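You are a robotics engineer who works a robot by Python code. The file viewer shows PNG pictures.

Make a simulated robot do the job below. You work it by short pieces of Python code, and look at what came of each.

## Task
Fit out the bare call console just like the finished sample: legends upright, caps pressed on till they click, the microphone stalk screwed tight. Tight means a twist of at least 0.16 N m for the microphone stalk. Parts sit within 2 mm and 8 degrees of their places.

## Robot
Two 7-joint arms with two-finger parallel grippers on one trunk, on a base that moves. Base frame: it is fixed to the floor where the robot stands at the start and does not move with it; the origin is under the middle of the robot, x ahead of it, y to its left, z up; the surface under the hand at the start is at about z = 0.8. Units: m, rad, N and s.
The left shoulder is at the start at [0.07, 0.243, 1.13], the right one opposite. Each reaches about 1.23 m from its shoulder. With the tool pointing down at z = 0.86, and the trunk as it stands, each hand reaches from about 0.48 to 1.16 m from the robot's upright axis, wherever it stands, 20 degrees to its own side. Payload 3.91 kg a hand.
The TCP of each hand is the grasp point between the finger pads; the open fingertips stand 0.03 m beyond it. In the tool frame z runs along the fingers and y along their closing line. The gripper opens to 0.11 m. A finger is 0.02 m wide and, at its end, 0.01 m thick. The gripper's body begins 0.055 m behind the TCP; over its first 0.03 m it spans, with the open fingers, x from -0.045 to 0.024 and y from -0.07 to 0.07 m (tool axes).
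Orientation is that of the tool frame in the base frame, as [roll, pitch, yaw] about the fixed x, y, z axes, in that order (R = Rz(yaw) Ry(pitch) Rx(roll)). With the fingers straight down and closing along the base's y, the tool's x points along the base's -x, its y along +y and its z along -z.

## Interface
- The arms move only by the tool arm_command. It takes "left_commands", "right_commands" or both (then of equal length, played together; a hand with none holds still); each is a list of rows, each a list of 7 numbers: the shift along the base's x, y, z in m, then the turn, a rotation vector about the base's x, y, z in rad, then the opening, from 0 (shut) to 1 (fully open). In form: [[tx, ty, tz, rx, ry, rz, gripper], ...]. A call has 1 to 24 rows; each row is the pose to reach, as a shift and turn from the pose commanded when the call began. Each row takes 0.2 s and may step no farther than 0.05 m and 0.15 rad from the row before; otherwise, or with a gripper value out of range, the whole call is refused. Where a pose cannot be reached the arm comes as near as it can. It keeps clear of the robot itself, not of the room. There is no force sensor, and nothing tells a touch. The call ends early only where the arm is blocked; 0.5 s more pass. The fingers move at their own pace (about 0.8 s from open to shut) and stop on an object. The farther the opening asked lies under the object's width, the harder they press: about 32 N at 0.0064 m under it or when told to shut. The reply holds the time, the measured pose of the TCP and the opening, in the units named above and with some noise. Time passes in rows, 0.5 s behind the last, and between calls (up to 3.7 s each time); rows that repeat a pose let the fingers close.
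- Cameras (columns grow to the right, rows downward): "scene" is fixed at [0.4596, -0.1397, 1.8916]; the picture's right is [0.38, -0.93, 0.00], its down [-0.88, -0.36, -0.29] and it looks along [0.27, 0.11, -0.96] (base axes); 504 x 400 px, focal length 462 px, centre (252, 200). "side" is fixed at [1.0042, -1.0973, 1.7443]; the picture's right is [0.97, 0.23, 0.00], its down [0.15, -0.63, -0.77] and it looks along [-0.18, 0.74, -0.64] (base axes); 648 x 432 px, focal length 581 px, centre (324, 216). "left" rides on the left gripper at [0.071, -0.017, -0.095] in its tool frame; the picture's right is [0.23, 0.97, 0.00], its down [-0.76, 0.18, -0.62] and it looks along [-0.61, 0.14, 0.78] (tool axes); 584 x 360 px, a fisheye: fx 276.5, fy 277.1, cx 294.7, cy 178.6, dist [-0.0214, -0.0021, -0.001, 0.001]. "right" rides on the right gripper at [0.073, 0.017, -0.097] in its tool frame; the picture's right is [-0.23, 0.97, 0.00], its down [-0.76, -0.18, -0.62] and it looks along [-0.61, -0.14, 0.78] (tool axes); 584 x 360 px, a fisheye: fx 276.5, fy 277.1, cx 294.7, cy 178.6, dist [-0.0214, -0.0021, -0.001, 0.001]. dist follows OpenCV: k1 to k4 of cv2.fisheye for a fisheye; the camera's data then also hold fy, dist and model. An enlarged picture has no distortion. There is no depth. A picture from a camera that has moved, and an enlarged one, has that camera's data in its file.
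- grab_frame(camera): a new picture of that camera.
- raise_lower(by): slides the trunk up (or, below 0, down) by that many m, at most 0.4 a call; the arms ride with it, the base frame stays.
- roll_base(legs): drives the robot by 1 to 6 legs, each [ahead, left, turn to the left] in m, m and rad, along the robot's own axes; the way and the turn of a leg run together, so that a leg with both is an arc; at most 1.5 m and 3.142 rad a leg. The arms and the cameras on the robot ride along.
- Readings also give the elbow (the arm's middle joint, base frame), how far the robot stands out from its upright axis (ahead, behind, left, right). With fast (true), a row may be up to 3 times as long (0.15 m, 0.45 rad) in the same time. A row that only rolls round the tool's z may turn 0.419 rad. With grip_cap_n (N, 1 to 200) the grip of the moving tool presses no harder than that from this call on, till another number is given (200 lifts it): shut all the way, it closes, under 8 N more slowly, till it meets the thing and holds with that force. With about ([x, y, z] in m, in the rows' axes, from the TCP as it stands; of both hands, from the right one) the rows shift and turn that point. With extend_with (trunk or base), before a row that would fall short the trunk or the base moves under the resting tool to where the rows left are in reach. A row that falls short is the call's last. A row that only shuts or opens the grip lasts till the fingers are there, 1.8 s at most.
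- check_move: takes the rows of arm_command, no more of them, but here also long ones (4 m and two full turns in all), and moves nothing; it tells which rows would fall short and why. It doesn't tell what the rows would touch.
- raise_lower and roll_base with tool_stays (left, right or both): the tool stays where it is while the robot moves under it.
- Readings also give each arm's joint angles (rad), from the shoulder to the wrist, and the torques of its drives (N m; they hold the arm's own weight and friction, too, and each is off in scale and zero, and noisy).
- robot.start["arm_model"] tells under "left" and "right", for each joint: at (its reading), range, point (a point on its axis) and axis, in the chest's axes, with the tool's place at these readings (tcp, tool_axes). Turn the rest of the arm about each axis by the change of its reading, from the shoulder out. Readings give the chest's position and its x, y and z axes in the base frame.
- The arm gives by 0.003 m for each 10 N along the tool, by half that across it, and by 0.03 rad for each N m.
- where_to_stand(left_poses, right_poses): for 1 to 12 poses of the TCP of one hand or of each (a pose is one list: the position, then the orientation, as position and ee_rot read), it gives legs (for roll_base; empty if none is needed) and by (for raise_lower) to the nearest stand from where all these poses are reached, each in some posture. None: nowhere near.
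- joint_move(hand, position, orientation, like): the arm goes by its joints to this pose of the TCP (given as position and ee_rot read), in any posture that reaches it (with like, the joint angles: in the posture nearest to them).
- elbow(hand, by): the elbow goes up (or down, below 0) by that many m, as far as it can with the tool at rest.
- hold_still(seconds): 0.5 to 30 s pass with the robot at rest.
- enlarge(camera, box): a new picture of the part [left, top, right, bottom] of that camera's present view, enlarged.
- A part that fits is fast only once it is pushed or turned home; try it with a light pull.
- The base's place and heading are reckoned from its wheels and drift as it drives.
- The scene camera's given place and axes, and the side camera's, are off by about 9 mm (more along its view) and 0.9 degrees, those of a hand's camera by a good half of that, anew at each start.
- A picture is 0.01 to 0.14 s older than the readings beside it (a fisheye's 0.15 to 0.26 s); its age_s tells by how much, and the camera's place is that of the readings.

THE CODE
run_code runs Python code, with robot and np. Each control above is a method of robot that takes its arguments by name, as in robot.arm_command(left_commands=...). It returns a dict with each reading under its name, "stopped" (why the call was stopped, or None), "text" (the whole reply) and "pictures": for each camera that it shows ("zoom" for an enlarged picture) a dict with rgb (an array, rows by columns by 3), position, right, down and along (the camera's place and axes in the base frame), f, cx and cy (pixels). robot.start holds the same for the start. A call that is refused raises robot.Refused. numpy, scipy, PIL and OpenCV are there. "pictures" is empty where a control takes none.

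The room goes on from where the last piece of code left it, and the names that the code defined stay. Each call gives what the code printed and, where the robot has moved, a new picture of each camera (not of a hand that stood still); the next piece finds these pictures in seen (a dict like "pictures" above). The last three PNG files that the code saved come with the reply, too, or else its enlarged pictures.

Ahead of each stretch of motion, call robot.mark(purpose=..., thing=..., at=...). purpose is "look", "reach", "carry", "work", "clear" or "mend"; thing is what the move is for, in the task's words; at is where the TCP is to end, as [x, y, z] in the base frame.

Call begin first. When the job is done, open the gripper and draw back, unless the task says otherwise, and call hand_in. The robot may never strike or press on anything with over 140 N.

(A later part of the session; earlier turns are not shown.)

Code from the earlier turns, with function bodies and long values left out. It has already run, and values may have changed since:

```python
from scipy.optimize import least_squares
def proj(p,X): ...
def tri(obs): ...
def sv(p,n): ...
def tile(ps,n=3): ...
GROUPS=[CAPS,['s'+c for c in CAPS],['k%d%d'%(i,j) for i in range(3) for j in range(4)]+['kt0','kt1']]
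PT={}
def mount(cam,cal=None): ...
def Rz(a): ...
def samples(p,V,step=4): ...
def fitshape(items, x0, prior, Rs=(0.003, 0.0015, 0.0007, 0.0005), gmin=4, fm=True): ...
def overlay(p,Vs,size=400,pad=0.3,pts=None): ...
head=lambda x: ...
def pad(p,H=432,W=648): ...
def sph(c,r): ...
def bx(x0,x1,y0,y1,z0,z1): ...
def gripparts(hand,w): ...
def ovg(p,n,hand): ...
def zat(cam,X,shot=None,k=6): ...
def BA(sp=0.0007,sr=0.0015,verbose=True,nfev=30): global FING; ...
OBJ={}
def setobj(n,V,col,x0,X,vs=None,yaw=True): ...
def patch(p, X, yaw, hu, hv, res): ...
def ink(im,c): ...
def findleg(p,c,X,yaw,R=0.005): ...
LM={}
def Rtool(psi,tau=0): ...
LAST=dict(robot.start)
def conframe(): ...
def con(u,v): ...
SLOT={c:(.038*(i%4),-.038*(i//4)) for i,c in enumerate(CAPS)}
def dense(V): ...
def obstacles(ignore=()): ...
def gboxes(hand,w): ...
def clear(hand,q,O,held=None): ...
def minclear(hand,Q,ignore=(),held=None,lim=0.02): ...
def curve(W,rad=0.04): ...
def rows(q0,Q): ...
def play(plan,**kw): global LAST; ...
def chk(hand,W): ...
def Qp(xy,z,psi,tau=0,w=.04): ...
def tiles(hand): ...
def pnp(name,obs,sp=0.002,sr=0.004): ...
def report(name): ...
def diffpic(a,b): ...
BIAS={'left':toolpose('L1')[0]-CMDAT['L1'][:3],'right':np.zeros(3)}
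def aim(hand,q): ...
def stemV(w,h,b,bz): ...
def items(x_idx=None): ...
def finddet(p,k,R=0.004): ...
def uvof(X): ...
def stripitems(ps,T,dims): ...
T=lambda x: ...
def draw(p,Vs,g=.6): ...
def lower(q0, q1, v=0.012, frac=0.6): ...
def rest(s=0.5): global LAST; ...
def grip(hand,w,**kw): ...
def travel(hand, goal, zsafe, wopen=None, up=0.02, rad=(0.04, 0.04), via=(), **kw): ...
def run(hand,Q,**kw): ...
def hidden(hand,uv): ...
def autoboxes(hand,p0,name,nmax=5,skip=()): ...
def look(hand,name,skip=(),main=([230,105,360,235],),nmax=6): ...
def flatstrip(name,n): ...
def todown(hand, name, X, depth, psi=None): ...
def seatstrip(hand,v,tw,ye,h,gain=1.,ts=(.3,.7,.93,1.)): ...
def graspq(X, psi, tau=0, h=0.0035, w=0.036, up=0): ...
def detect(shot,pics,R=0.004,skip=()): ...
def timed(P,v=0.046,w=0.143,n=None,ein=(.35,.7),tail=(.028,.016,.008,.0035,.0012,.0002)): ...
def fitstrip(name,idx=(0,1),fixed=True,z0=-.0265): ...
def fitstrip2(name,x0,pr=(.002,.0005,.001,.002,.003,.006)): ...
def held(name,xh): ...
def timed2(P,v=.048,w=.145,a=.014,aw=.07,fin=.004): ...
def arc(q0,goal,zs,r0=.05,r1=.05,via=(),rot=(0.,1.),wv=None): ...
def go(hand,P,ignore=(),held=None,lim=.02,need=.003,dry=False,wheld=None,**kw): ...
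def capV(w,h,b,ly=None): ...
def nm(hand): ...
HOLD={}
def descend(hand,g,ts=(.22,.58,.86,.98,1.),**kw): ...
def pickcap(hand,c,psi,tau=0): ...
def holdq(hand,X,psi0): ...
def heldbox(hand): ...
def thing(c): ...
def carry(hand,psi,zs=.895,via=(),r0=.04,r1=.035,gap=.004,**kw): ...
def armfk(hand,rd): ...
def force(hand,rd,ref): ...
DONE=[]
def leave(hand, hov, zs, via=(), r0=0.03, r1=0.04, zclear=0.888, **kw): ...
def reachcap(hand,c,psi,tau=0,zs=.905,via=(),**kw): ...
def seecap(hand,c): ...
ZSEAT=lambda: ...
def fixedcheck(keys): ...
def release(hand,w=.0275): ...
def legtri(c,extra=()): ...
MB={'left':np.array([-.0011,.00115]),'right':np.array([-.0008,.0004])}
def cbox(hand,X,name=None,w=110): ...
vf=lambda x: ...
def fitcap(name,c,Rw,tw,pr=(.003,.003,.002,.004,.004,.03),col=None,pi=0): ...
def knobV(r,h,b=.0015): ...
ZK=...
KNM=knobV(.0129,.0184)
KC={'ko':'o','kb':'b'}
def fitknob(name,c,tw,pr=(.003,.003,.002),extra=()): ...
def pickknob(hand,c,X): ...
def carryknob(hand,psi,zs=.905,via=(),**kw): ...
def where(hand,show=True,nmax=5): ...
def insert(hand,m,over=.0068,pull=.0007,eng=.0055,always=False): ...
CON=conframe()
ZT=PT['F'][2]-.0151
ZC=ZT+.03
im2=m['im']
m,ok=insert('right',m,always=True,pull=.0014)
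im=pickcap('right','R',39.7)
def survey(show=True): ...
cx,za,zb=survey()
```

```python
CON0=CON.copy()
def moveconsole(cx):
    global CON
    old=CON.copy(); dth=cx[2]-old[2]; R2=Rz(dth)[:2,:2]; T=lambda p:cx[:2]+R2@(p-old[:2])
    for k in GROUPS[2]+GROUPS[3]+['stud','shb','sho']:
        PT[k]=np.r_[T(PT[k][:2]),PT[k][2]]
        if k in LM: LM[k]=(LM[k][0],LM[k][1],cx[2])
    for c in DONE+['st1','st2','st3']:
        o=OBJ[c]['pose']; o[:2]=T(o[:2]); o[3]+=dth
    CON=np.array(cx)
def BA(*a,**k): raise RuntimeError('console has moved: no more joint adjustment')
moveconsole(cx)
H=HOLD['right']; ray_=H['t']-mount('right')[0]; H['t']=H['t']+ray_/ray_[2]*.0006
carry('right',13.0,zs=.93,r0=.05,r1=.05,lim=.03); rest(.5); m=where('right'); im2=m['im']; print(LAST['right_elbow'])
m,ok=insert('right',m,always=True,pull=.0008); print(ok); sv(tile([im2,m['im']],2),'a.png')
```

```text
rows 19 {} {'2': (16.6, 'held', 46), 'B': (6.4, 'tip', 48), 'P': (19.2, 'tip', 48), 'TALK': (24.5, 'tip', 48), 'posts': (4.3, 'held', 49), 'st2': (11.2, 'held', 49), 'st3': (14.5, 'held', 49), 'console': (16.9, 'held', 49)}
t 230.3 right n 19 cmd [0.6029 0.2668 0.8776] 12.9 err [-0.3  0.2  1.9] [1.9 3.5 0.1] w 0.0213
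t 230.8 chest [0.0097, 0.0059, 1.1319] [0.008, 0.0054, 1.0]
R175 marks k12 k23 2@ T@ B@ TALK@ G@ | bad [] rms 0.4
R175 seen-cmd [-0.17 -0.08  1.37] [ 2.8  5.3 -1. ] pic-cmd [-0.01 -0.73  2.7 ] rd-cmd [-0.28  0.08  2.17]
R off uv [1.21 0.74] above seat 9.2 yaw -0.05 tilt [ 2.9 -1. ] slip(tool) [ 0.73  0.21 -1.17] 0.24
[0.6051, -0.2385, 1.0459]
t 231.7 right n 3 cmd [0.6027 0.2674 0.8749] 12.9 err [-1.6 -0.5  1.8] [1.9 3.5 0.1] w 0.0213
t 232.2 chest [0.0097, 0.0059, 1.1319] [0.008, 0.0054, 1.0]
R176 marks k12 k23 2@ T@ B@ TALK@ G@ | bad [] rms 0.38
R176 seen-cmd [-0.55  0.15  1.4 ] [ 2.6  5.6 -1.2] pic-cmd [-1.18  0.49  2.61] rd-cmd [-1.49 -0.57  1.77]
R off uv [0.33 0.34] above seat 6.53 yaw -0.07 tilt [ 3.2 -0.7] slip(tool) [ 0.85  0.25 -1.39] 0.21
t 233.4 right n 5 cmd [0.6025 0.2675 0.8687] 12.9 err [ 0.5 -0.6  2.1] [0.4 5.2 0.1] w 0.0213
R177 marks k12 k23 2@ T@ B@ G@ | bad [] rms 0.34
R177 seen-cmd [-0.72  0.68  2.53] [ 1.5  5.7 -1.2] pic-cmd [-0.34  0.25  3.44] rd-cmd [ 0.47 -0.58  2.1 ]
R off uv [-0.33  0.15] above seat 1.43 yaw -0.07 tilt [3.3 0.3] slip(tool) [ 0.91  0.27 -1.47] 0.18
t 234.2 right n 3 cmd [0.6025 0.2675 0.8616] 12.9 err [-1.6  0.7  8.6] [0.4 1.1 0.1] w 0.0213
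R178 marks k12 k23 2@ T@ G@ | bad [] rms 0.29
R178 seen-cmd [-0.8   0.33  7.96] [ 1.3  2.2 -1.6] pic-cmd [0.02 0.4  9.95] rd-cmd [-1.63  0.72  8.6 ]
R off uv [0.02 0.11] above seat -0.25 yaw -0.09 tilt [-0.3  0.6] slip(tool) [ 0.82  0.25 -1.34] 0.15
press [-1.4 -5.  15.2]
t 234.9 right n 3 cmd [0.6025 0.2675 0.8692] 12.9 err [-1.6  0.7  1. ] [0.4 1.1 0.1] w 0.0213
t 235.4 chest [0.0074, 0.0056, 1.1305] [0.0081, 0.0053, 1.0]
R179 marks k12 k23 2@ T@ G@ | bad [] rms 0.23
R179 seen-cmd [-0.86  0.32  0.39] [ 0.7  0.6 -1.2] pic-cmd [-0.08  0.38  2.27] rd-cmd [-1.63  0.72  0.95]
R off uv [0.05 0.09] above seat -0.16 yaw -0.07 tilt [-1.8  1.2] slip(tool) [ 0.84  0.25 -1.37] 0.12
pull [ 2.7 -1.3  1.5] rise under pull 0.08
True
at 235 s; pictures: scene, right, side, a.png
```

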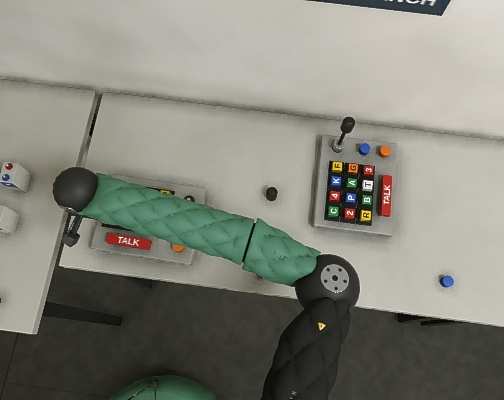

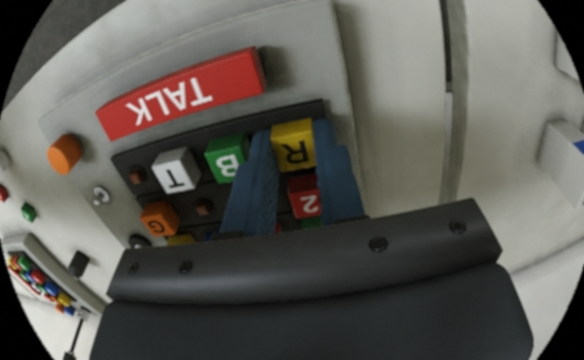

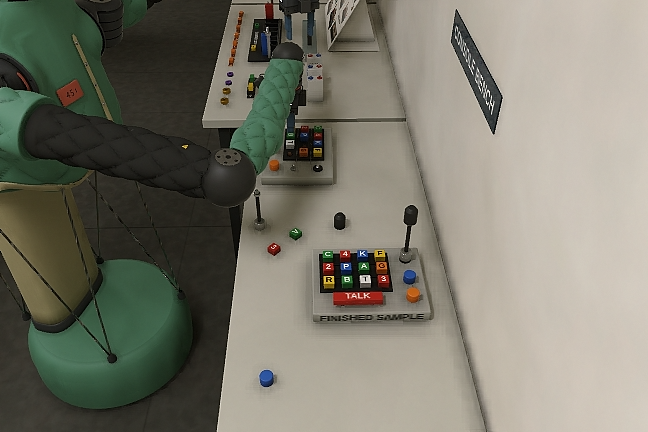

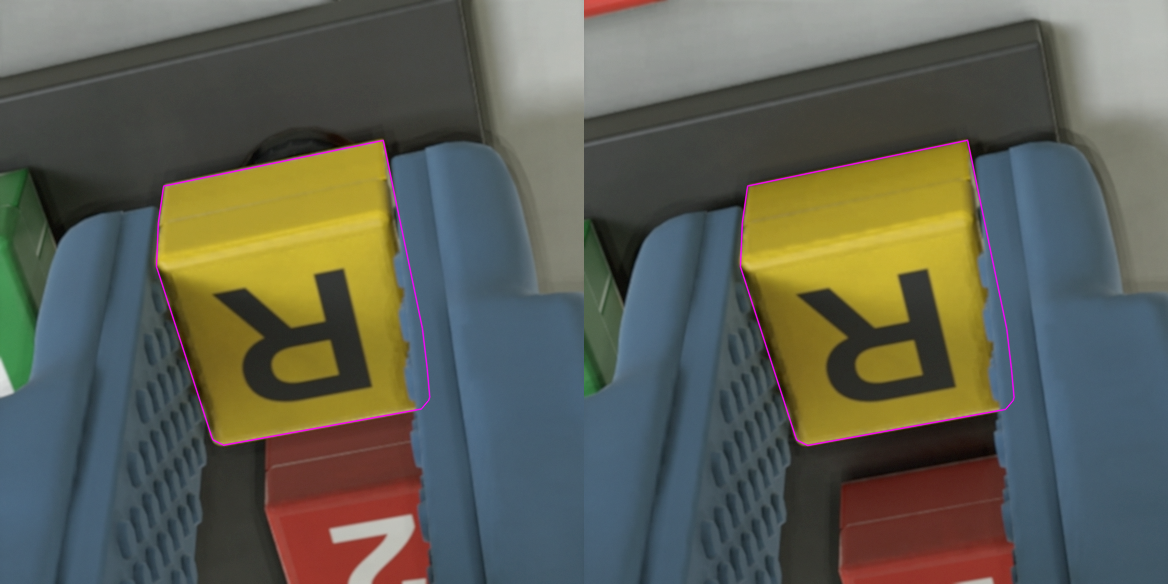

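```python
release('right')
reachcap('right','A',-30.1,zs=.935,lim=.06)
cx,za,zb=survey(False); moveconsole(cx)
for ps_ in(63.7,-116.3):
    g=graspq([*PT['3'][:2],ZT],ps_); print(ps_,minclear('right',[g],('3',),lim=.06),chk('right',[g+[0,0,.06,0,0,0],g]))
im=pickcap('right','A',-30.1)
carry('right',13.0,zs=.925,r0=.05,r1=.04,lim=.05,dry=True); sv(im,'a.png')
```

```text
t 236.3 right n 1 cmd [0.6025 0.2675 0.8692] 12.9 err [-0.3  0.4  1. ] [0.4 1.1 0.1] w 0.0272
rows 17 {} {'C': (55.5, 'finger', 0), '4': (55.5, 'finger', 0), '2': (18.5, 'tip', 0), 'P': (18.8, 'tip', 0), 'R': (2.1, 'tip', 0), 'B': (4.2, 'tip', 0), 'T': (38.0, 'finger', 0), 'TALK': (24.3, 'tip', 0), 'st1': (49.4, 'tip', 0), 'st2': (6.0, 'tip', 0), 'st3': (12.8, 'tip', 0), 'console': (11.7, 'tip', 0), 'posts': (8.0, 'tip', 0), 'G': (55.7, 'tip', 26), 'ko': (60.0, 'tip', 26), 'stalk': (40.8, 'cam', 52), 'A': (11.8, 'tip', 52), '3': (32.9, 'tip', 52)}
t 240.0 right n 17 cmd [ 0.7193 -0.118   0.8521] -30.1 err [-2.2  1.6  0.6] [-2.5  4.9  2.8] w 0.0356
R180 marks 3 | bad [] rms 0.07
R180 seen-cmd [-1.53  1.74  1.66] [-1.6  4.1  2.7] pic-cmd [-2.4   2.13  2.28] rd-cmd [-2.21  1.58  0.64]
A seen [-0.3 -0.6  0. ] 0.98
console shift mm [0.0109 0.0093] deg 0.004053289870315271 rms 0.08856409253987384
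63.7 {'A': (48.7, 'finger', 0), 'stalk': (28.8, 'body', 0), 'sample': (57.9, 'finger', 0)} right hand would fall short: row 1, 2 (row 1: joint 7 at its end (1 is at the shoulder); short by 0.001 m and 0.07 rad; another posture of the arm reaches the last pose; with extend_with the robot looks for a place from which the rows are in reach)
-116.3 {'A': (48.7, 'finger', 0), 'stalk': (28.8, 'body', 0), 'sample': (57.9, 'finger', 0)} every row is in reach
t 241.3 right n 5 cmd [ 0.7193 -0.118   0.8311] -30.1 err [-1.2  0.3  1.8] [-2.5  4.9  2.8] w 0.0356
t 242.1 right n 1 cmd [ 0.7193 -0.118   0.8311] -30.1 err [-0.8  0.5  1.9] [-2.5  4.9  2.8] w 0.0215
R181 marks 3 | bad [] rms 0.07
R181 seen-cmd [-1.4   0.04  2.18] [-2.2  3.9  2.4] pic-cmd [-0.95 -1.32  3.49] rd-cmd [-0.81  0.48  1.94]
cap moved [ 0.0789 -1.4537  0.6182] rot [-0.   -0.   -0.61] 65 0.12 legend-outline [0.159  0.1343 0.    ] 0.98
in tool [-0.4415 -0.2681 17.9594]
rows 15 {} {'3': (34.3, 'finger', 0), 'stalk': (30.7, 'cam', 0), 'G': (6.6, 'tip', 47), 'F': (18.9, 'tip', 47), 'K': (16.1, 'held', 45), 'T': (16.1, 'held', 45), 'P': (6.1, 'tip', 47), 'posts': (4.3, 'held', 49), '4': (19.0, 'tip', 47), 'B': (17.7, 'tip', 47), 'st3': (10.8, 'held', 49), 'st1': (14.4, 'held', 49), 'st2': (14.5, 'held', 49), 'console': (16.9, 'held', 49), '2': (42.8, 'finger', 49), 'C': (45.7, 'finger', 49), 'R': (45.4, 'finger', 49)}
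at 242 s; pictures: scene, right, side, a.png
```

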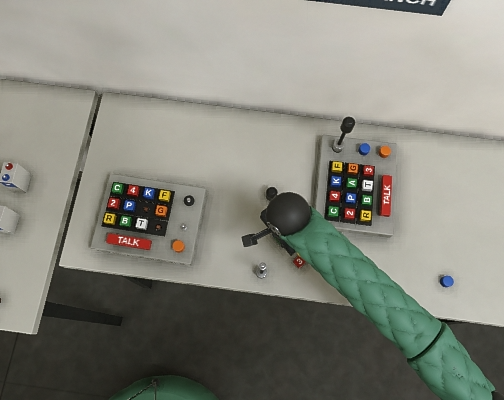

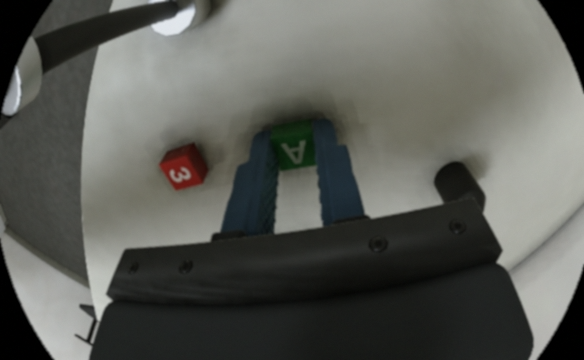

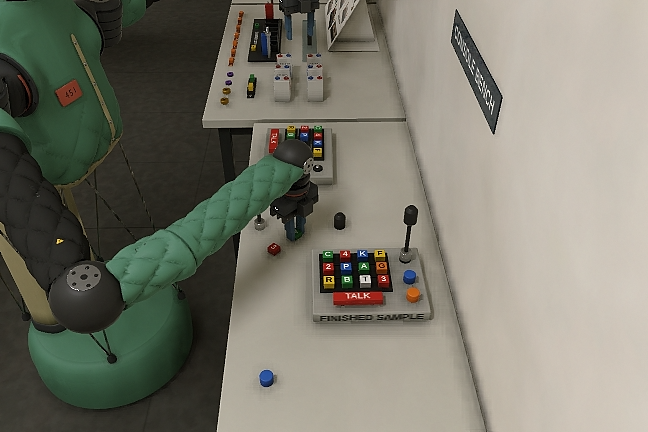

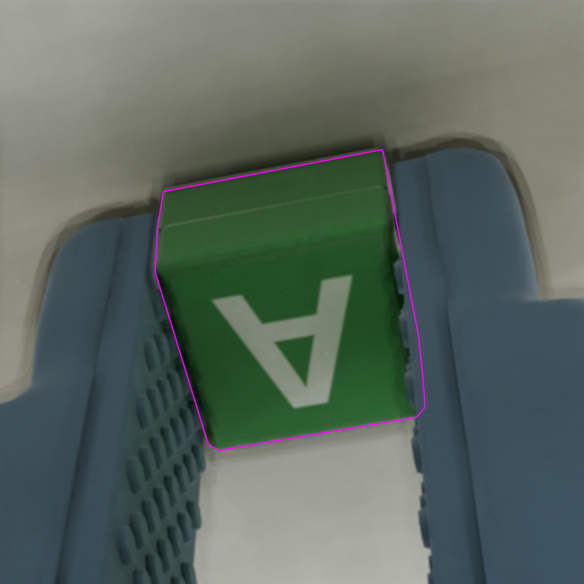

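```python
def tidy(hand,dz):
    H=HOLD[hand]; ray_=H['t']-mount(hand)[0]; H['t']=H['t']+ray_/ray_[2]*dz; H['t'][1]=-.0001
    Rc=Rtool(0,0)@H['R']; a=np.arctan2(Rc[1,0],Rc[0,0]); H['R']=Rtool(0,0).T@Rz(np.round(a/(np.pi/2))*np.pi/2); print(H['t']*1000)
tidy('right',.0004)
carry('right',13.0,zs=.925,r0=.05,r1=.04,lim=.01); rest(.5); m=where('right'); im2=m['im']
m['slip']=m['slip']*.6
m,ok=insert('right',m,always=True,pull=.001); print(ok); sv(tile([im2,m['im']],2),'a.png')
```

```text
[-0.6965 -0.1    18.3594]
rows 15 {} {'P': (6.3, 'tip', 47), 'G': (6.6, 'tip', 47), 'posts': (4.4, 'held', 49)}
t 245.6 right n 15 cmd [0.6571 0.2013 0.8775] 13.0 err [-1.3  0.1  1.1] [ 1.5 -3.8 -1.7] w 0.0215
t 246.1 chest [0.0088, 0.0061, 1.13] [0.0081, 0.0049, 1.0]
R182 marks k23 2@ 4@ T@ C@ P@ G@ K@ R@ | bad [] rms 0.6
R182 seen-cmd [-1.04  1.18  1.31] [ 1.5 -3.6 -1.6] pic-cmd [-0.85  0.99  2.18] rd-cmd [-1.57 -0.02  1.54]
A off uv [-0.14  0.42] above seat 9.14 yaw -0.09 tilt [-3.6 -1.5] slip(tool) [ 0.61 -0.51 -0.93] 0.17
t 247.0 right n 3 cmd [0.657  0.2014 0.8748] 13.0 err [-0.5 -0.1  1.2] [ 1.5 -3.8 -1.7] w 0.0215
t 247.5 chest [0.0088, 0.0061, 1.1301] [0.0081, 0.0049, 1.0]
R183 marks k23 2@ 4@ T@ B@ P@ K@ R@ | bad [] rms 0.57
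R183 seen-cmd [-0.98  0.34  0.67] [ 1.1 -4.4 -1.3] pic-cmd [-2.11 -0.74  2.32] rd-cmd [-0.47 -0.08  1.29]
A off uv [0.63 0.22] above seat 5.86 yaw -0.08 tilt [-4.4 -1.1] slip(tool) [ 0.77 -0.62 -1.2 ] 0.21
t 248.6 right n 5 cmd [0.6567 0.2018 0.8693] 13.0 err [-1.   1.   0.7] [ 1.  -1.8 -1.7] w 0.0215
R184 marks 2@ 4@ C@ P@ | bad [] rms 0.43
R184 seen-cmd [-1.01  0.65  3.28] [ 0.9 -2.1 -1. ] pic-cmd [-1.77  1.22  2.71] rd-cmd [-1.04  0.95  0.75]
A off uv [-0.2   0.07] above seat 2.9 yaw -0.06 tilt [-2.1 -0.9] slip(tool) [ 0.85  0.23 -1.32] 0.14
t 249.4 right n 3 cmd [0.6567 0.2018 0.8622] 13.0 err [-0.2  2.1  6.9] [-1.7 -8.6 -0.7] w 0.0215
R185 marks 4@ C@ B@ P@ | bad [] rms 0.51
R185 seen-cmd [-0.98  0.88  7.8 ] [-0.5 -7.7 -0.9] pic-cmd [-1.39  1.05  7.58] rd-cmd [-0.24  2.05  6.95]
A off uv [-0.34  0.32] above seat 0.34 yaw -0.05 tilt [-7.7  0.5] slip(tool) [ 0.87  0.21 -1.36] 0.11
press [ 2.9 -2.5 13.2]
t 250.1 right n 3 cmd [0.6567 0.2018 0.8706] 13.0 err [-0.1  2.  -1.5] [ 1.5 -3.8 -0.7] w 0.0215
t 250.6 chest [0.0093, 0.0059, 1.1289] [0.0089, 0.0053, 0.9999]
R186 marks 2@ 4@ C@ P@ K@ | bad [] rms 0.39
R186 seen-cmd [-0.63  0.39 -1.35] [ 1.5 -4.3 -1.8] pic-cmd [-0.84 -0.16 -1.12] rd-cmd [-0.14  1.95 -1.49]
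A off uv [0.14 0.46] above seat -0.39 yaw -0.1 tilt [-4.3 -1.5] slip(tool) [ 0.81  0.21 -1.3 ] 0.12
pull [ 2.9  3.8 -5.7] rise under pull -0.73
True
at 251 s; pictures: scene, right, side, a.png
```

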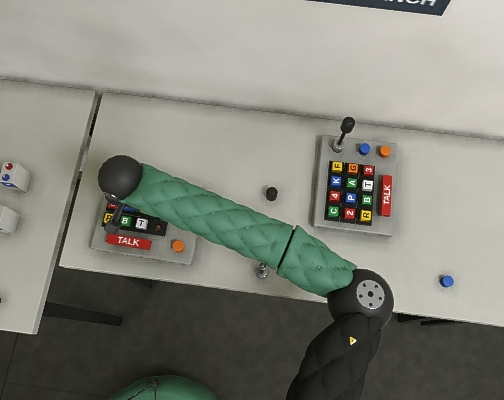

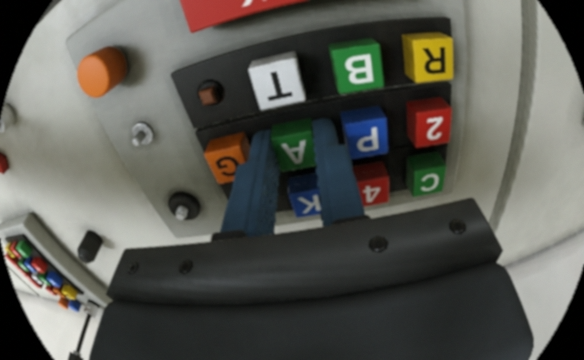

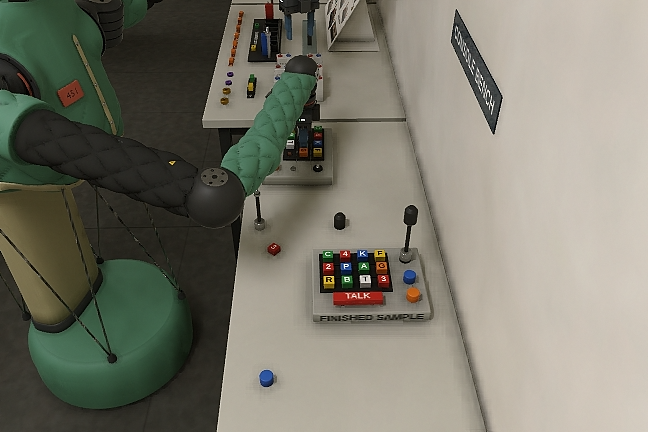

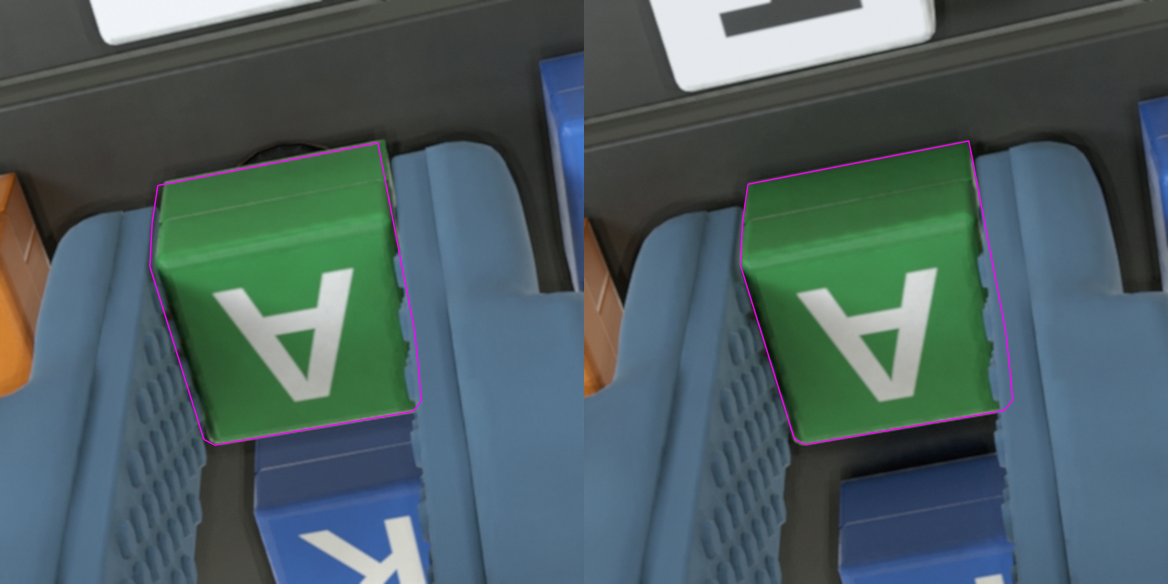

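```python
release('right')
reachcap('right','3',-116.3,zs=.945,via=[(.705,-.08,.95)],r1=.05,lim=.06)
cx,za,zb=survey(); moveconsole(cx)
im=pickcap('right','3',-116.3); sv(im,'a.png')
```

```text
t 251.7 right n 1 cmd [0.6567 0.2018 0.8706] 13.0 err [-2.2 -0.1  0.5] [-0.9  5.9 -2.7] w 0.0269
rows 24 {} {'C': (40.5, 'finger', 0), '4': (18.4, 'tip', 0), 'K': (18.2, 'tip', 0), 'F': (18.8, 'tip', 0), '2': (37.2, 'finger', 0), 'P': (2.7, 'tip', 0), 'A': (2.3, 'tip', 0), 'G': (4.1, 'tip', 0), 'R': (39.8, 'finger', 0), 'B': (16.5, 'tip', 0), 'T': (16.4, 'tip', 0), 'st1': (13.2, 'tip', 0), 'st2': (11.9, 'tip', 0), 'st3': (7.0, 'tip', 0), 'console': (13.0, 'tip', 0), 'posts': (9.0, 'tip', 0), 'stalk': (29.0, 'body', 72), '3': (11.6, 'tip', 72), 'sample': (60.0, 'finger', 72)}
t 256.9 right n 24 cmd [ 0.6842 -0.1798  0.8521] -116.3 err [-0.4  1.5  1.6] [-1.5  3.7  3.2] w 0.0351
R187 marks sC s2 sR | bad [] rms 0.2
R187 seen-cmd [-0.38  1.16  2.86] [-1.7  3.2  2.1] pic-cmd [-0.17  2.8   2.1 ] rd-cmd [-0.4   1.51  1.64]
3 seen [-0.1  0.   0. ] 0.98
F dz -0.1 duv [-0.13 -0.07]
2 dz -0.12 duv [0.08 0.03]
4 dz -0.2 duv [-0.15  0.07]
T dz -0.13 duv [ 0.12 -0.05]
C dz -0.09 duv [ 0.14 -0.  ]
B dz -0.11 duv [-0.15 -0.17]
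TALK dz -0.1 duv [ 0.01 -0.03]
P dz -0.12 duv [-0.1  -0.05]
G dz -0.07 duv [ 0.05 -0.05]
K dz -0.32 duv [-0.07 -0.05]
R dz -0.09 duv [-0.07 -0.1 ]
A dz -0.1 duv [-0.14 -0.15]
console shift mm [-0.0576  0.0224] deg -0.0002632526861669312 rms 0.08783030118841531
t 258.2 right n 5 cmd [ 0.6842 -0.1798  0.8311] -116.3 err [-0.9  0.5  1.1] [-0.6  3.2  3.2] w 0.0351
t 259.2 right n 1 cmd [ 0.6842 -0.1798  0.8311] -116.3 err [-0.7  0.2  1.6] [-0.7 -1.4  0.2] w 0.0213
R188 no marks
R188 seen-cmd [-0.94  0.51  1.91] [-0.1 -2.   1.5] pic-cmd [-1.18  0.82  2.18] rd-cmd [-0.7   0.21  1.64]
cap moved [ 0.4233 -0.6369  1.2191] rot [ 0.01  0.71 -0.03] 156 0.17 legend-outline [-0.128  -0.0243  0.    ] 0.98
in tool [-0.122   0.0902 17.0877]
at 259 s; pictures: scene, right, side, a.png
```

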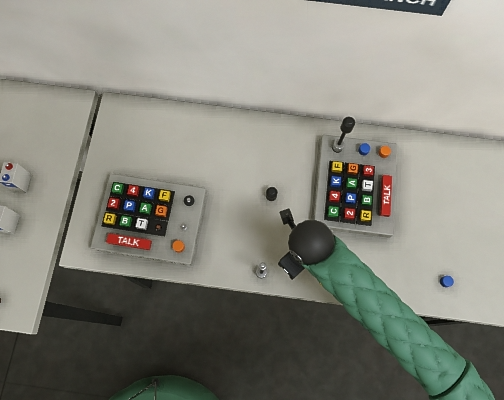

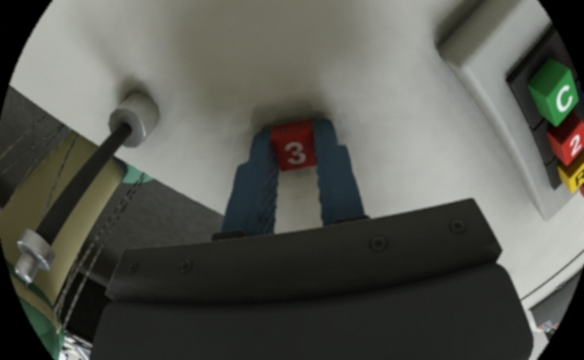

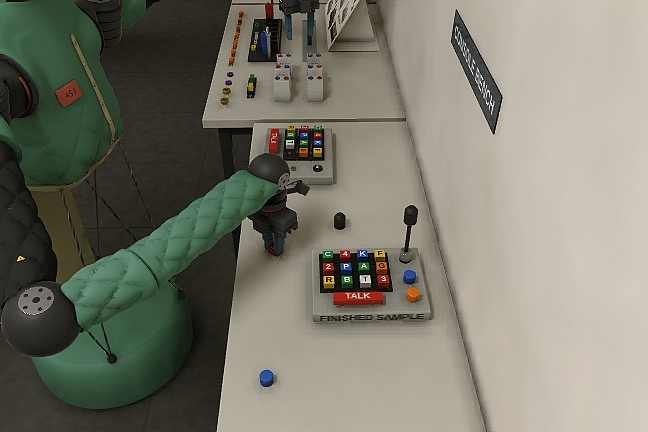

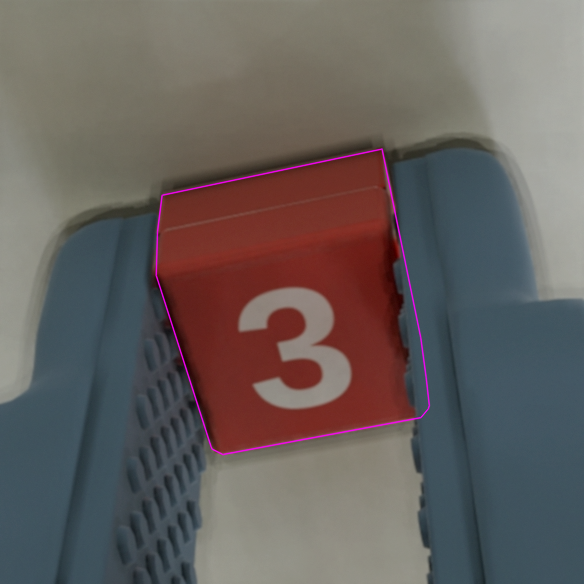

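```python
tidy('right',.0005)
carry('right',-167,zs=.94,r0=.05,r1=.05,via=[(.70,-.08,.945)],lim=.05); rest(.5); m=where('right'); im2=m['im']
m['slip']=m['slip']*.6
m,ok=insert('right',m,always=True,pull=.0008); print(ok); sv(tile([im2,m['im']],2),'a.png')
```

```text
[-0.4417 -0.1    17.5877]
rows 16 {} {'stalk': (28.8, 'body', 0), 'G': (16.4, 'held', 66), 'T': (6.6, 'tip', 67), 'A': (18.0, 'tip', 67), 'TALK': (24.5, 'held', 66), 'posts': (4.4, 'held', 68), 'st2': (11.3, 'held', 68), 'st3': (14.5, 'held', 68), 'ko': (33.2, 'tip', 67), 'console': (16.9, 'held', 68), 'B': (43.1, 'finger', 68), 'P': (45.5, 'finger', 68), 'st1': (48.6, 'held', 68)}
t 262.8 right n 16 cmd [0.6297 0.1558 0.8767] -167.0 err [0.2 0.9 0.8] [-1.   1.8 -3.3] w 0.0213
t 263.3 chest [0.0089, 0.0056, 1.1291] [0.008, 0.0045, 1.0]
R189 marks 2@ 4@ C@ P@ G@ K@ R@ A@ | bad [] rms 0.65
R189 seen-cmd [-0.96  0.81  0.81] [-1.6  1.5 -3.5] pic-cmd [-1.39  0.79  2.58] rd-cmd [0.34 0.66 0.81]
3 off uv [0.29 0.23] above seat 8.64 yaw -0.2 tilt [1.5 1.6] slip(tool) [ 0.51  0.05 -0.86] 0.14
t 264.2 right n 3 cmd [0.6297 0.1561 0.8745] -167.0 err [-1.1 -0.   1.5] [-1.   1.8 -3.3] w 0.0213
t 264.7 chest [0.0089, 0.0056, 1.1291] [0.008, 0.0045, 1.0]
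R190 marks 2@ 4@ C@ B@ P@ G@ K@ R@ A@ | bad [] rms 0.6
R190 seen-cmd [-1.8   0.22  0.57] [-0.9  0.9 -3.7] pic-cmd [-1.35  0.13  1.98] rd-cmd [-0.99  0.05  1.35]
3 off uv [ 0.38 -0.59] above seat 6.26 yaw -0.21 tilt [0.9 0.9] slip(tool) [ 0.62  0.08 -0.99] 0.2
t 266.0 right n 5 cmd [0.6301 0.1565 0.8686] -167.0 err [-1.4 -0.1  2.2] [-1.5  3.8 -3.3] w 0.0213
R191 marks 2@ 4@ C@ B@ P@ K@ R@ A@ | bad [] rms 0.58
R191 seen-cmd [-1.54  0.19  1.79] [-0.8  2.3 -3.3] pic-cmd [-2.22  0.42  2.12] rd-cmd [-1.41 -0.13  2.22]
3 off uv [0.17 0.1 ] above seat 1.52 yaw -0.19 tilt [2.3 0.8] slip(tool) [ 0.83  0.21 -1.28] 0.11
t 266.8 right n 3 cmd [0.6301 0.1565 0.8615] -167.0 err [-2.3  0.3  8.4] [ 2.8  3.7 -2.3] w 0.0213
R192 marks 4@ C@ B@ P@ K@ R@ A@ | bad [] rms 0.62
R192 seen-cmd [-1.75  0.64  7.66] [ 1.4  2.7 -2.7] pic-cmd [-1.51  0.27  7.87] rd-cmd [-2.31  0.27  8.42]
3 off uv [-0.39  0.  ] above seat 0.29 yaw -0.15 tilt [ 2.7 -1.4] slip(tool) [ 0.8   0.23 -1.24] 0.1
press [-2.5 -0.7 14. ]
t 267.6 right n 3 cmd [0.6301 0.1565 0.8697] -167.0 err [-2.3  0.3  0.2] [ 2.3  1.6 -4.3] w 0.0213
t 268.1 chest [0.0097, 0.0058, 1.1299] [0.0087, 0.0049, 0.9999]
R193 marks 2@ 4@ C@ B@ P@ K@ R@ A@ | bad [] rms 0.59
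R193 seen-cmd [-1.9   0.38 -1.49] [ 1.1  0.5 -4.9] pic-cmd [-2.67  0.7   0.22] rd-cmd [-2.41  0.27  0.23]
3 off uv [-0.14 -0.14] above seat -0.68 yaw -0.28 tilt [ 0.5 -1.1] slip(tool) [ 0.58  0.16 -1.  ] 0.12
pull [ 3.   3.7 -6.4] rise under pull -0.97
True
at 268 s; pictures: scene, right, side, a.png
```

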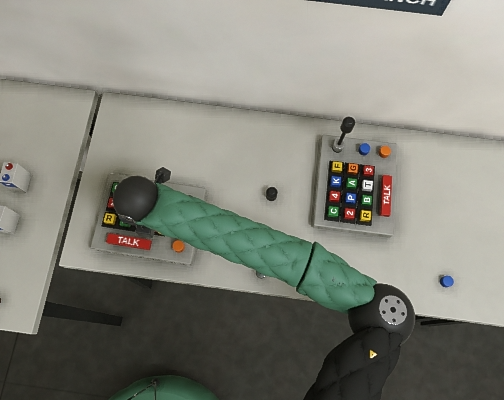

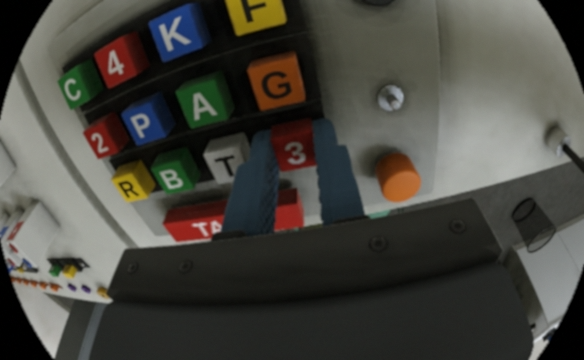

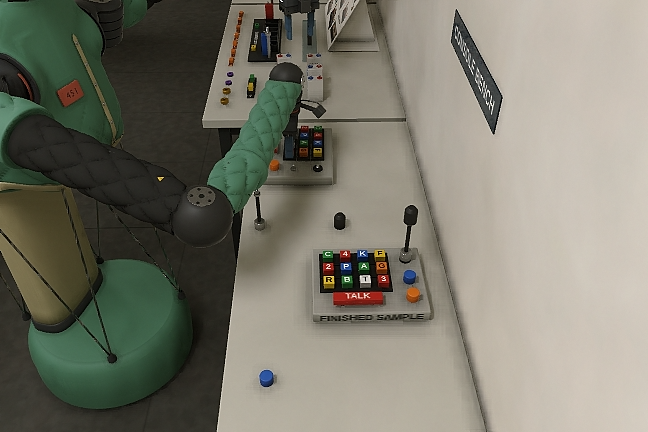

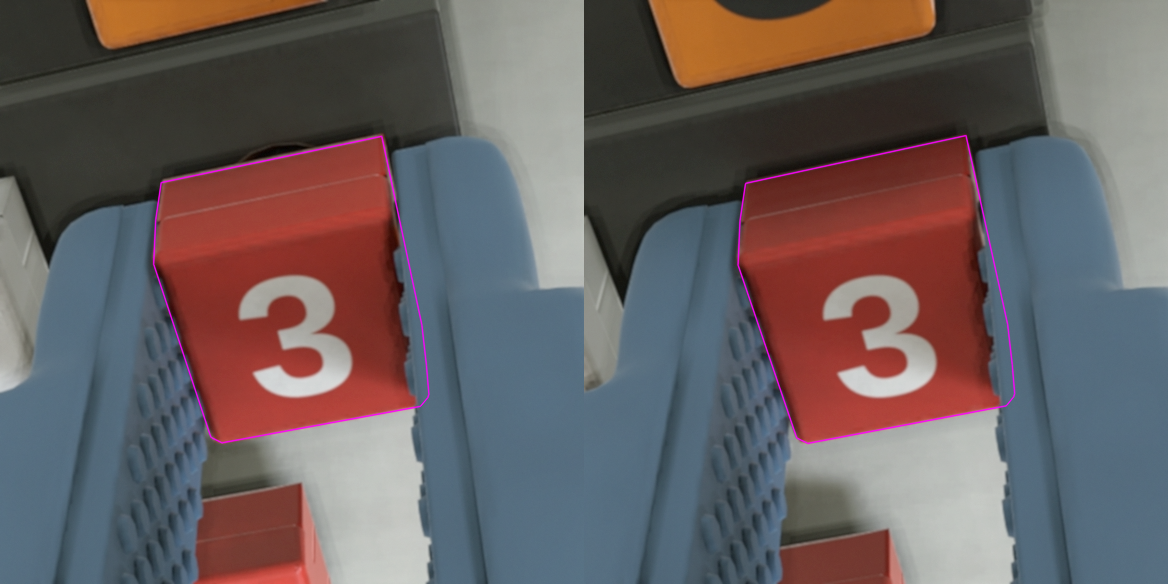

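```python
release('right')
o=OBJ['kb']['pose']; hov=aim('right',graspq([o[0],o[1],ZT],-100,0,.005,w=.042,up=.023))
robot.mark(purpose='reach',thing='blue knob',at=(hov[:3]-[0,0,.023]).tolist())
leave('right',hov,.94,via=[(.705,-.10,.955)],r1=.06,lim=.06)
cx,za,zb=survey(); moveconsole(cx)
n=nm('right'); X=np.r_[o[:2],ZT+.0184]; look('right',n,main=[cbox('right',X-[0,0,.007],w=100)],nmax=3)
zs_=zat('side',X); tw,inf,im=fitknob(n,'kb',X,extra=(zs_,)); print('knob vs map',(tw-X)*1000,inf['n'],inf['med']); sv(im,'a.png')
```

```text
t 269.2 right n 1 cmd [0.6301 0.1565 0.8697] -167.0 err [-2.  -0.1  1.9] [-0.1  3.1  2.7] w 0.0271
rows 23 {} {'K': (53.6, 'finger', 0), 'F': (53.7, 'finger', 0), 'P': (39.7, 'finger', 0), 'A': (16.4, 'tip', 0), 'G': (16.4, 'tip', 0), 'B': (37.1, 'finger', 0), 'T': (3.1, 'tip', 0), '3': (2.5, 'tip', 0), 'TALK': (26.3, 'tip', 0), 'st1': (47.5, 'tip', 0), 'st2': (6.5, 'tip', 0), 'st3': (11.1, 'tip', 0), 'ko': (29.0, 'finger', 0), 'console': (12.1, 'tip', 0), 'posts': (8.5, 'tip', 0), 'stalk': (48.9, 'tip', 38), 'kb': (13.2, 'tip', 72)}
t 274.2 right n 23 cmd [ 0.7701 -0.5151  0.8556] -100.0 err [2.1 0.4 2.1] [-3.   6.2  3.7] w 0.0421
F dz -0.1 duv [-0.1  -0.02]
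2 dz -0.07 duv [0.19 0.07]
4 dz -0.22 duv [-0.1   0.15]
T dz -0.13 duv [0.16 0.  ]
C dz -0.09 duv [0.17 0.05]
B dz -0.11 duv [-0.12 -0.12]
TALK dz -0.1 duv [0.05 0.02]
P dz -0.12 duv [-0.06  0.  ]
G dz -0.07 duv [0.09 0.  ]
K dz -0.32 duv [-0.04  0.  ]
R dz -0.09 duv [-0.03 -0.04]
A dz -0.1 duv [-0.11 -0.1 ]
3 dz -0.08 duv [0.08 0.08]
console shift mm [-0.0003 -0.0054] deg 0.00907249279749956 rms 0.09075299780946787
R194 no marks
R194 seen-cmd [1.43 0.39 2.92] [-2.2  5.8  3.4] pic-cmd [0.76 0.4  3.7 ] rd-cmd [2.1  0.38 2.14]
knob vs map [ 0.4278 -0.0967  0.2653] 277 0.5
at 274 s; pictures: scene, right, side, a.png
```

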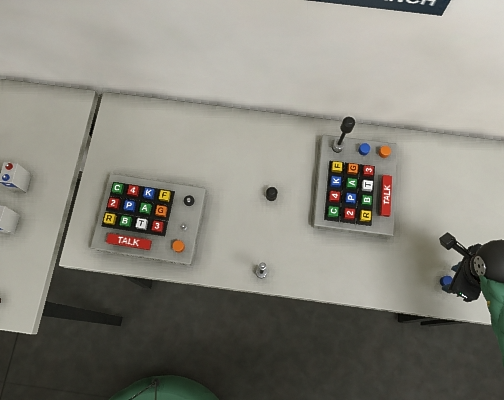

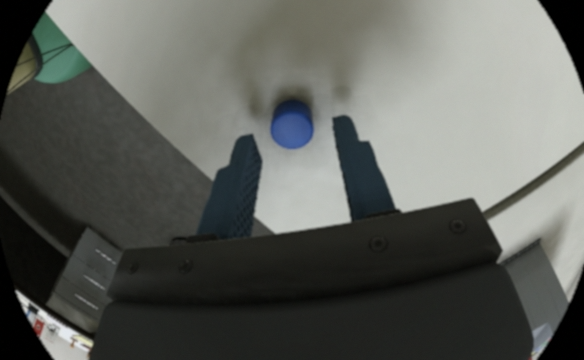

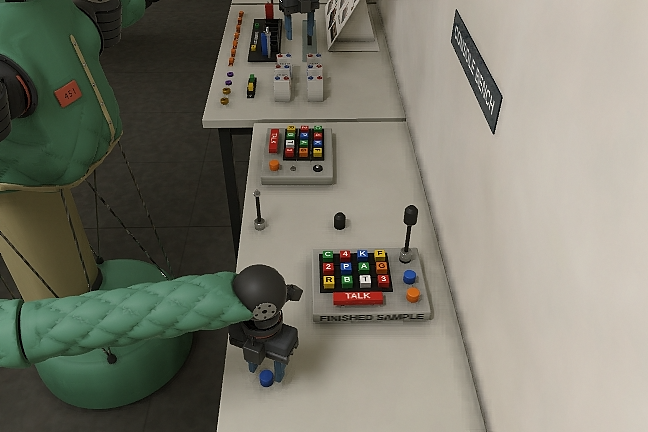

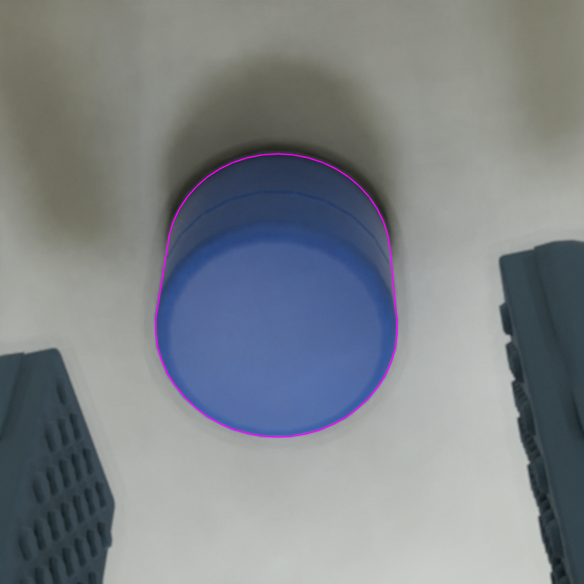

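```python
B0=BIAS['right'].copy(); BIAS['right']=np.array([.0005,.0005,.0024])
im=pickknob('right','kb',X); BIAS['right']=B0
carryknob('right',-76.9,zs=.94,via=[(.715,-.11,.955)],lim=.06); rest(.5); m=where('right'); print(LAST['right_elbow'])
zb=zat('side',m['tw']); t3,inf,_=fitknob(m['n'],'kb',m['tw'],extra=(zb,zb)); print('with side',(t3-m['tw'])*1000)
sv(tile([im,m['im'],overlay(zb,[KNM+t3],584,1.5)],3),'a.png')
```

```text
t 275.5 right n 5 cmd [ 0.7683 -0.5146  0.8322] -100.0 err [1.  0.7 1. ] [-3.   6.2  3.7] w 0.0421
t 276.1 right n 1 cmd [ 0.7683 -0.5146  0.8322] -100.0 err [0.7 0.5 0.7] [ 1.9 -0.9  4.7] w 0.0249
R195 no marks
R195 seen-cmd [0.5  0.67 1.48] [ 2.1 -1.3  4.2] pic-cmd [0.3  0.86 2.22] rd-cmd [0.7  0.48 0.74]
knob moved [0.0061 0.7116 1.2358] 141 0.25 in tool [ 0.5019 -0.0959 14.4437]
rows 22 {} {'stalk': (53.2, 'tip', 35), 'ko': (14.5, 'tip', 68), 'posts': (4.8, 'held', 68), 'G': (33.7, 'held', 66), '3': (33.7, 'held', 66), 'st2': (27.8, 'held', 68), 'st3': (27.5, 'held', 68), 'console': (17.0, 'held', 68), 'F': (46.7, 'finger', 68), 'st1': (39.3, 'tip', 68), 'TALK': (59.5, 'finger', 68)}
t 280.9 right n 22 cmd [0.6539 0.1025 0.8774] -76.9 err [-1.9 -0.9  0.6] [-1.6 -2.  -2.4] w 0.0248
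t 281.4 chest [0.0098, 0.0045, 1.1303] [0.008, 0.0041, 1.0]
R196 marks G@ 3@ | bad [] rms 0.09
R196 seen-cmd [-1.98 -1.05  0.96] [-1.3 -1.5 -2.7] pic-cmd [-2.37 -0.45  1.56] rd-cmd [-2.03 -1.21  0.89]
kb off uv [ 1.94 -1.1 ] above seat 12.4 tilt [-1.1  3.8] slip(tool) [ 0.36  0.15 -0.58] 0.29
[0.5819, -0.4003, 1.0431]
with side [0.0858 0.1235 0.1824]
at 281 s; pictures: scene, right, side, a.png
```

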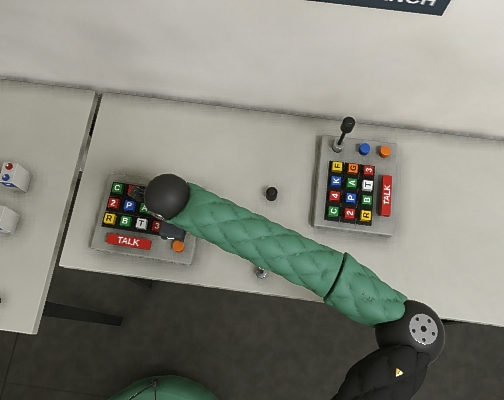

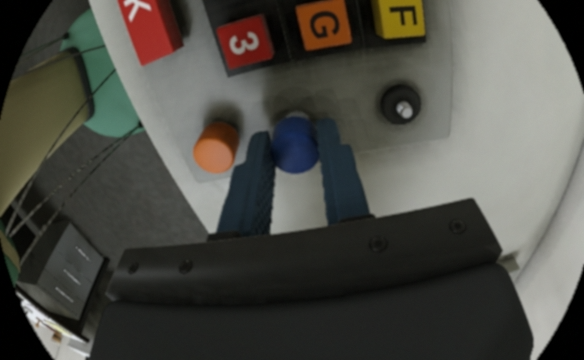

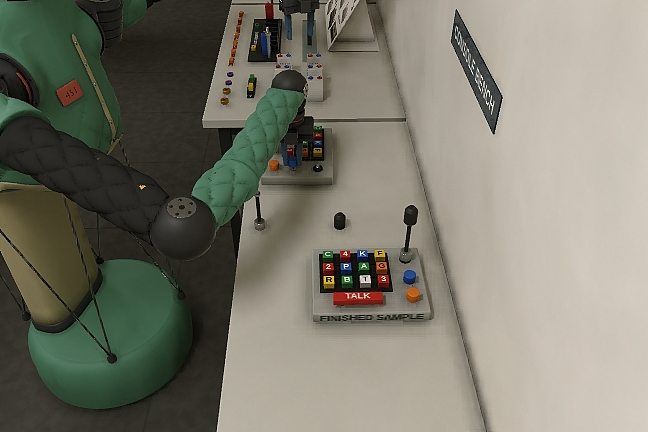

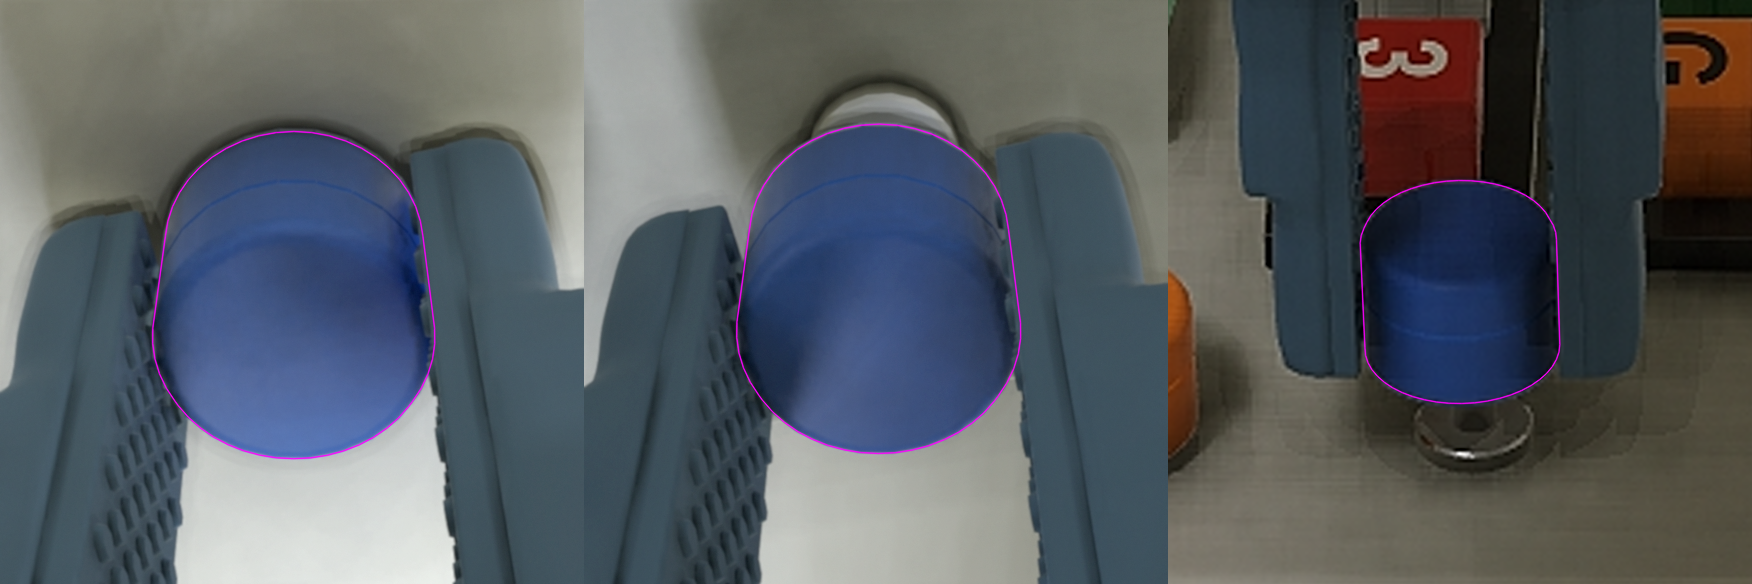

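```python
_finddet=finddet
def finddet(p,k,R=0.004):
    kind,c,yaw=LM[k]
    if kind!='knob': return _finddet(p,k,R)
    X=PT[k]; d=X-p['position']; d/=np.linalg.norm(d); e1=np.cross(d,[.3,.5,.1]); e1/=np.linalg.norm(e1); e2=np.cross(d,e1)
    vf=lambda x:KNM+X+x[0]*e1+x[1]*e2
    x,inf=fitshape([(p,vf,KC[c])],[0,0],[.01,.01],(R*.7,.001,.0004))
    if x is None or inf['n']<0.6*len(samples(p,vf(x))) or inf['med']>1.0: return None
    return X+x[0]*e1+x[1]*e2
PT['ko@']=np.r_[con(*SLOT['ko']),ZK-.0001]; LM['ko@']=('knob','ko',0); EXTRA=['ko@']
m=where('right')
m,ok=insert('right',m,eng=.0097,over=.0085,always=True,pull=.0006); print(ok)
zb=zat('side',m['tw']); t3,inf,_=fitknob(m['n'],'kb',m['tw'],extra=(zb,zb)); print('with side: above seat',(t3[2]-ZK)*1000)
sv(tile([m['im'],overlay(zb,[KNM+t3],584,1.5)],2),'a.png')
```

```text
R197 marks G@ 3@ ko@ | bad [] rms 0.42
R197 seen-cmd [-2.05 -1.01  1.19] [-1.5 -1.3 -3.7] pic-cmd [-2.37 -0.45  1.56] rd-cmd [-2.03 -1.21  0.89]
kb off uv [ 1.89 -1.17] above seat 12.63 tilt [-0.9  4. ] slip(tool) [ 0.34  0.15 -0.55] 0.32
t 282.3 right n 3 cmd [0.6543 0.1036 0.8755] -76.9 err [-2.6 -0.8  0.3] [-1.6 -2.  -2.4] w 0.0248
t 282.8 chest [0.0098, 0.0045, 1.1303] [0.008, 0.0041, 1.0]
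R198 marks G@ 3@ ko@ | bad [] rms 0.45
R198 seen-cmd [-2.6   0.1   1.72] [-1.9 -1.  -3.3] pic-cmd [-1.98 -0.42  1.36] rd-cmd [-2.61 -0.69  0.32]
kb off uv [-0.27 -0.85] above seat 11.23 tilt [-0.7  4.4] slip(tool) [ 0.45  0.18 -0.7 ] 0.29
t 284.1 right n 5 cmd [0.6549 0.1034 0.8688] -76.9 err [-2.3 -0.2  1.4] [-4.3  0.6 -0.4] w 0.0248
R199 marks G@ 3@ ko@ | bad [] rms 0.44
R199 seen-cmd [-2.17  0.45  2.3 ] [-3.7  1.4 -3.3] pic-cmd [-2.86  0.1   2.16] rd-cmd [-2.32 -0.17  1.45]
kb off uv [-0.12  0.11] above seat 5.08 tilt [1.8 6.2] slip(tool) [ 0.4   0.13 -0.66] 0.33
t 285.1 right n 4 cmd [0.6549 0.1034 0.8558] -76.9 err [-2.9 -0.4 10.4] [-1.4 -3.  -1.4] w 0.0248
R200 marks G@ 3@ ko@ | bad [] rms 0.59
R200 seen-cmd [-2.5   0.02 10.22] [-1.9 -2.3 -3.9] pic-cmd [-3.13 -1.28 10.57] rd-cmd [-2.92 -0.37 10.45]
kb off uv [ 0.19 -0.18] above seat 0.0 tilt [-2.   4.3] slip(tool) [ 0.25  0.15 -0.49] 0.35
press [-0.9 -5.  19.2]
t 286.0 right n 3 cmd [0.6549 0.1034 0.8654] -76.9 err [-2.9 -0.3  0.8] [-3.8 -1.5 -3.4] w 0.0248
t 286.5 chest [0.0082, 0.0054, 1.1306] [0.0078, 0.0038, 1.0]
R201 marks G@ 3@ ko@ | bad [] rms 0.51
R201 seen-cmd [-2.45  0.11  0.62] [-4.  -1.  -4.5] pic-cmd [-3.1  -1.16  0.99] rd-cmd [-2.82 -0.27  0.83]
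kb off uv [ 0.17 -0.17] above seat 0.02 tilt [-0.6  6.5] slip(tool) [ 0.17  0.12 -0.46] 0.3
pull [-4.  -4.1 -0.9] rise under pull 0.02
True
with side: above seat 0.04326777137730886
at 287 s; pictures: scene, right, side, a.png
```

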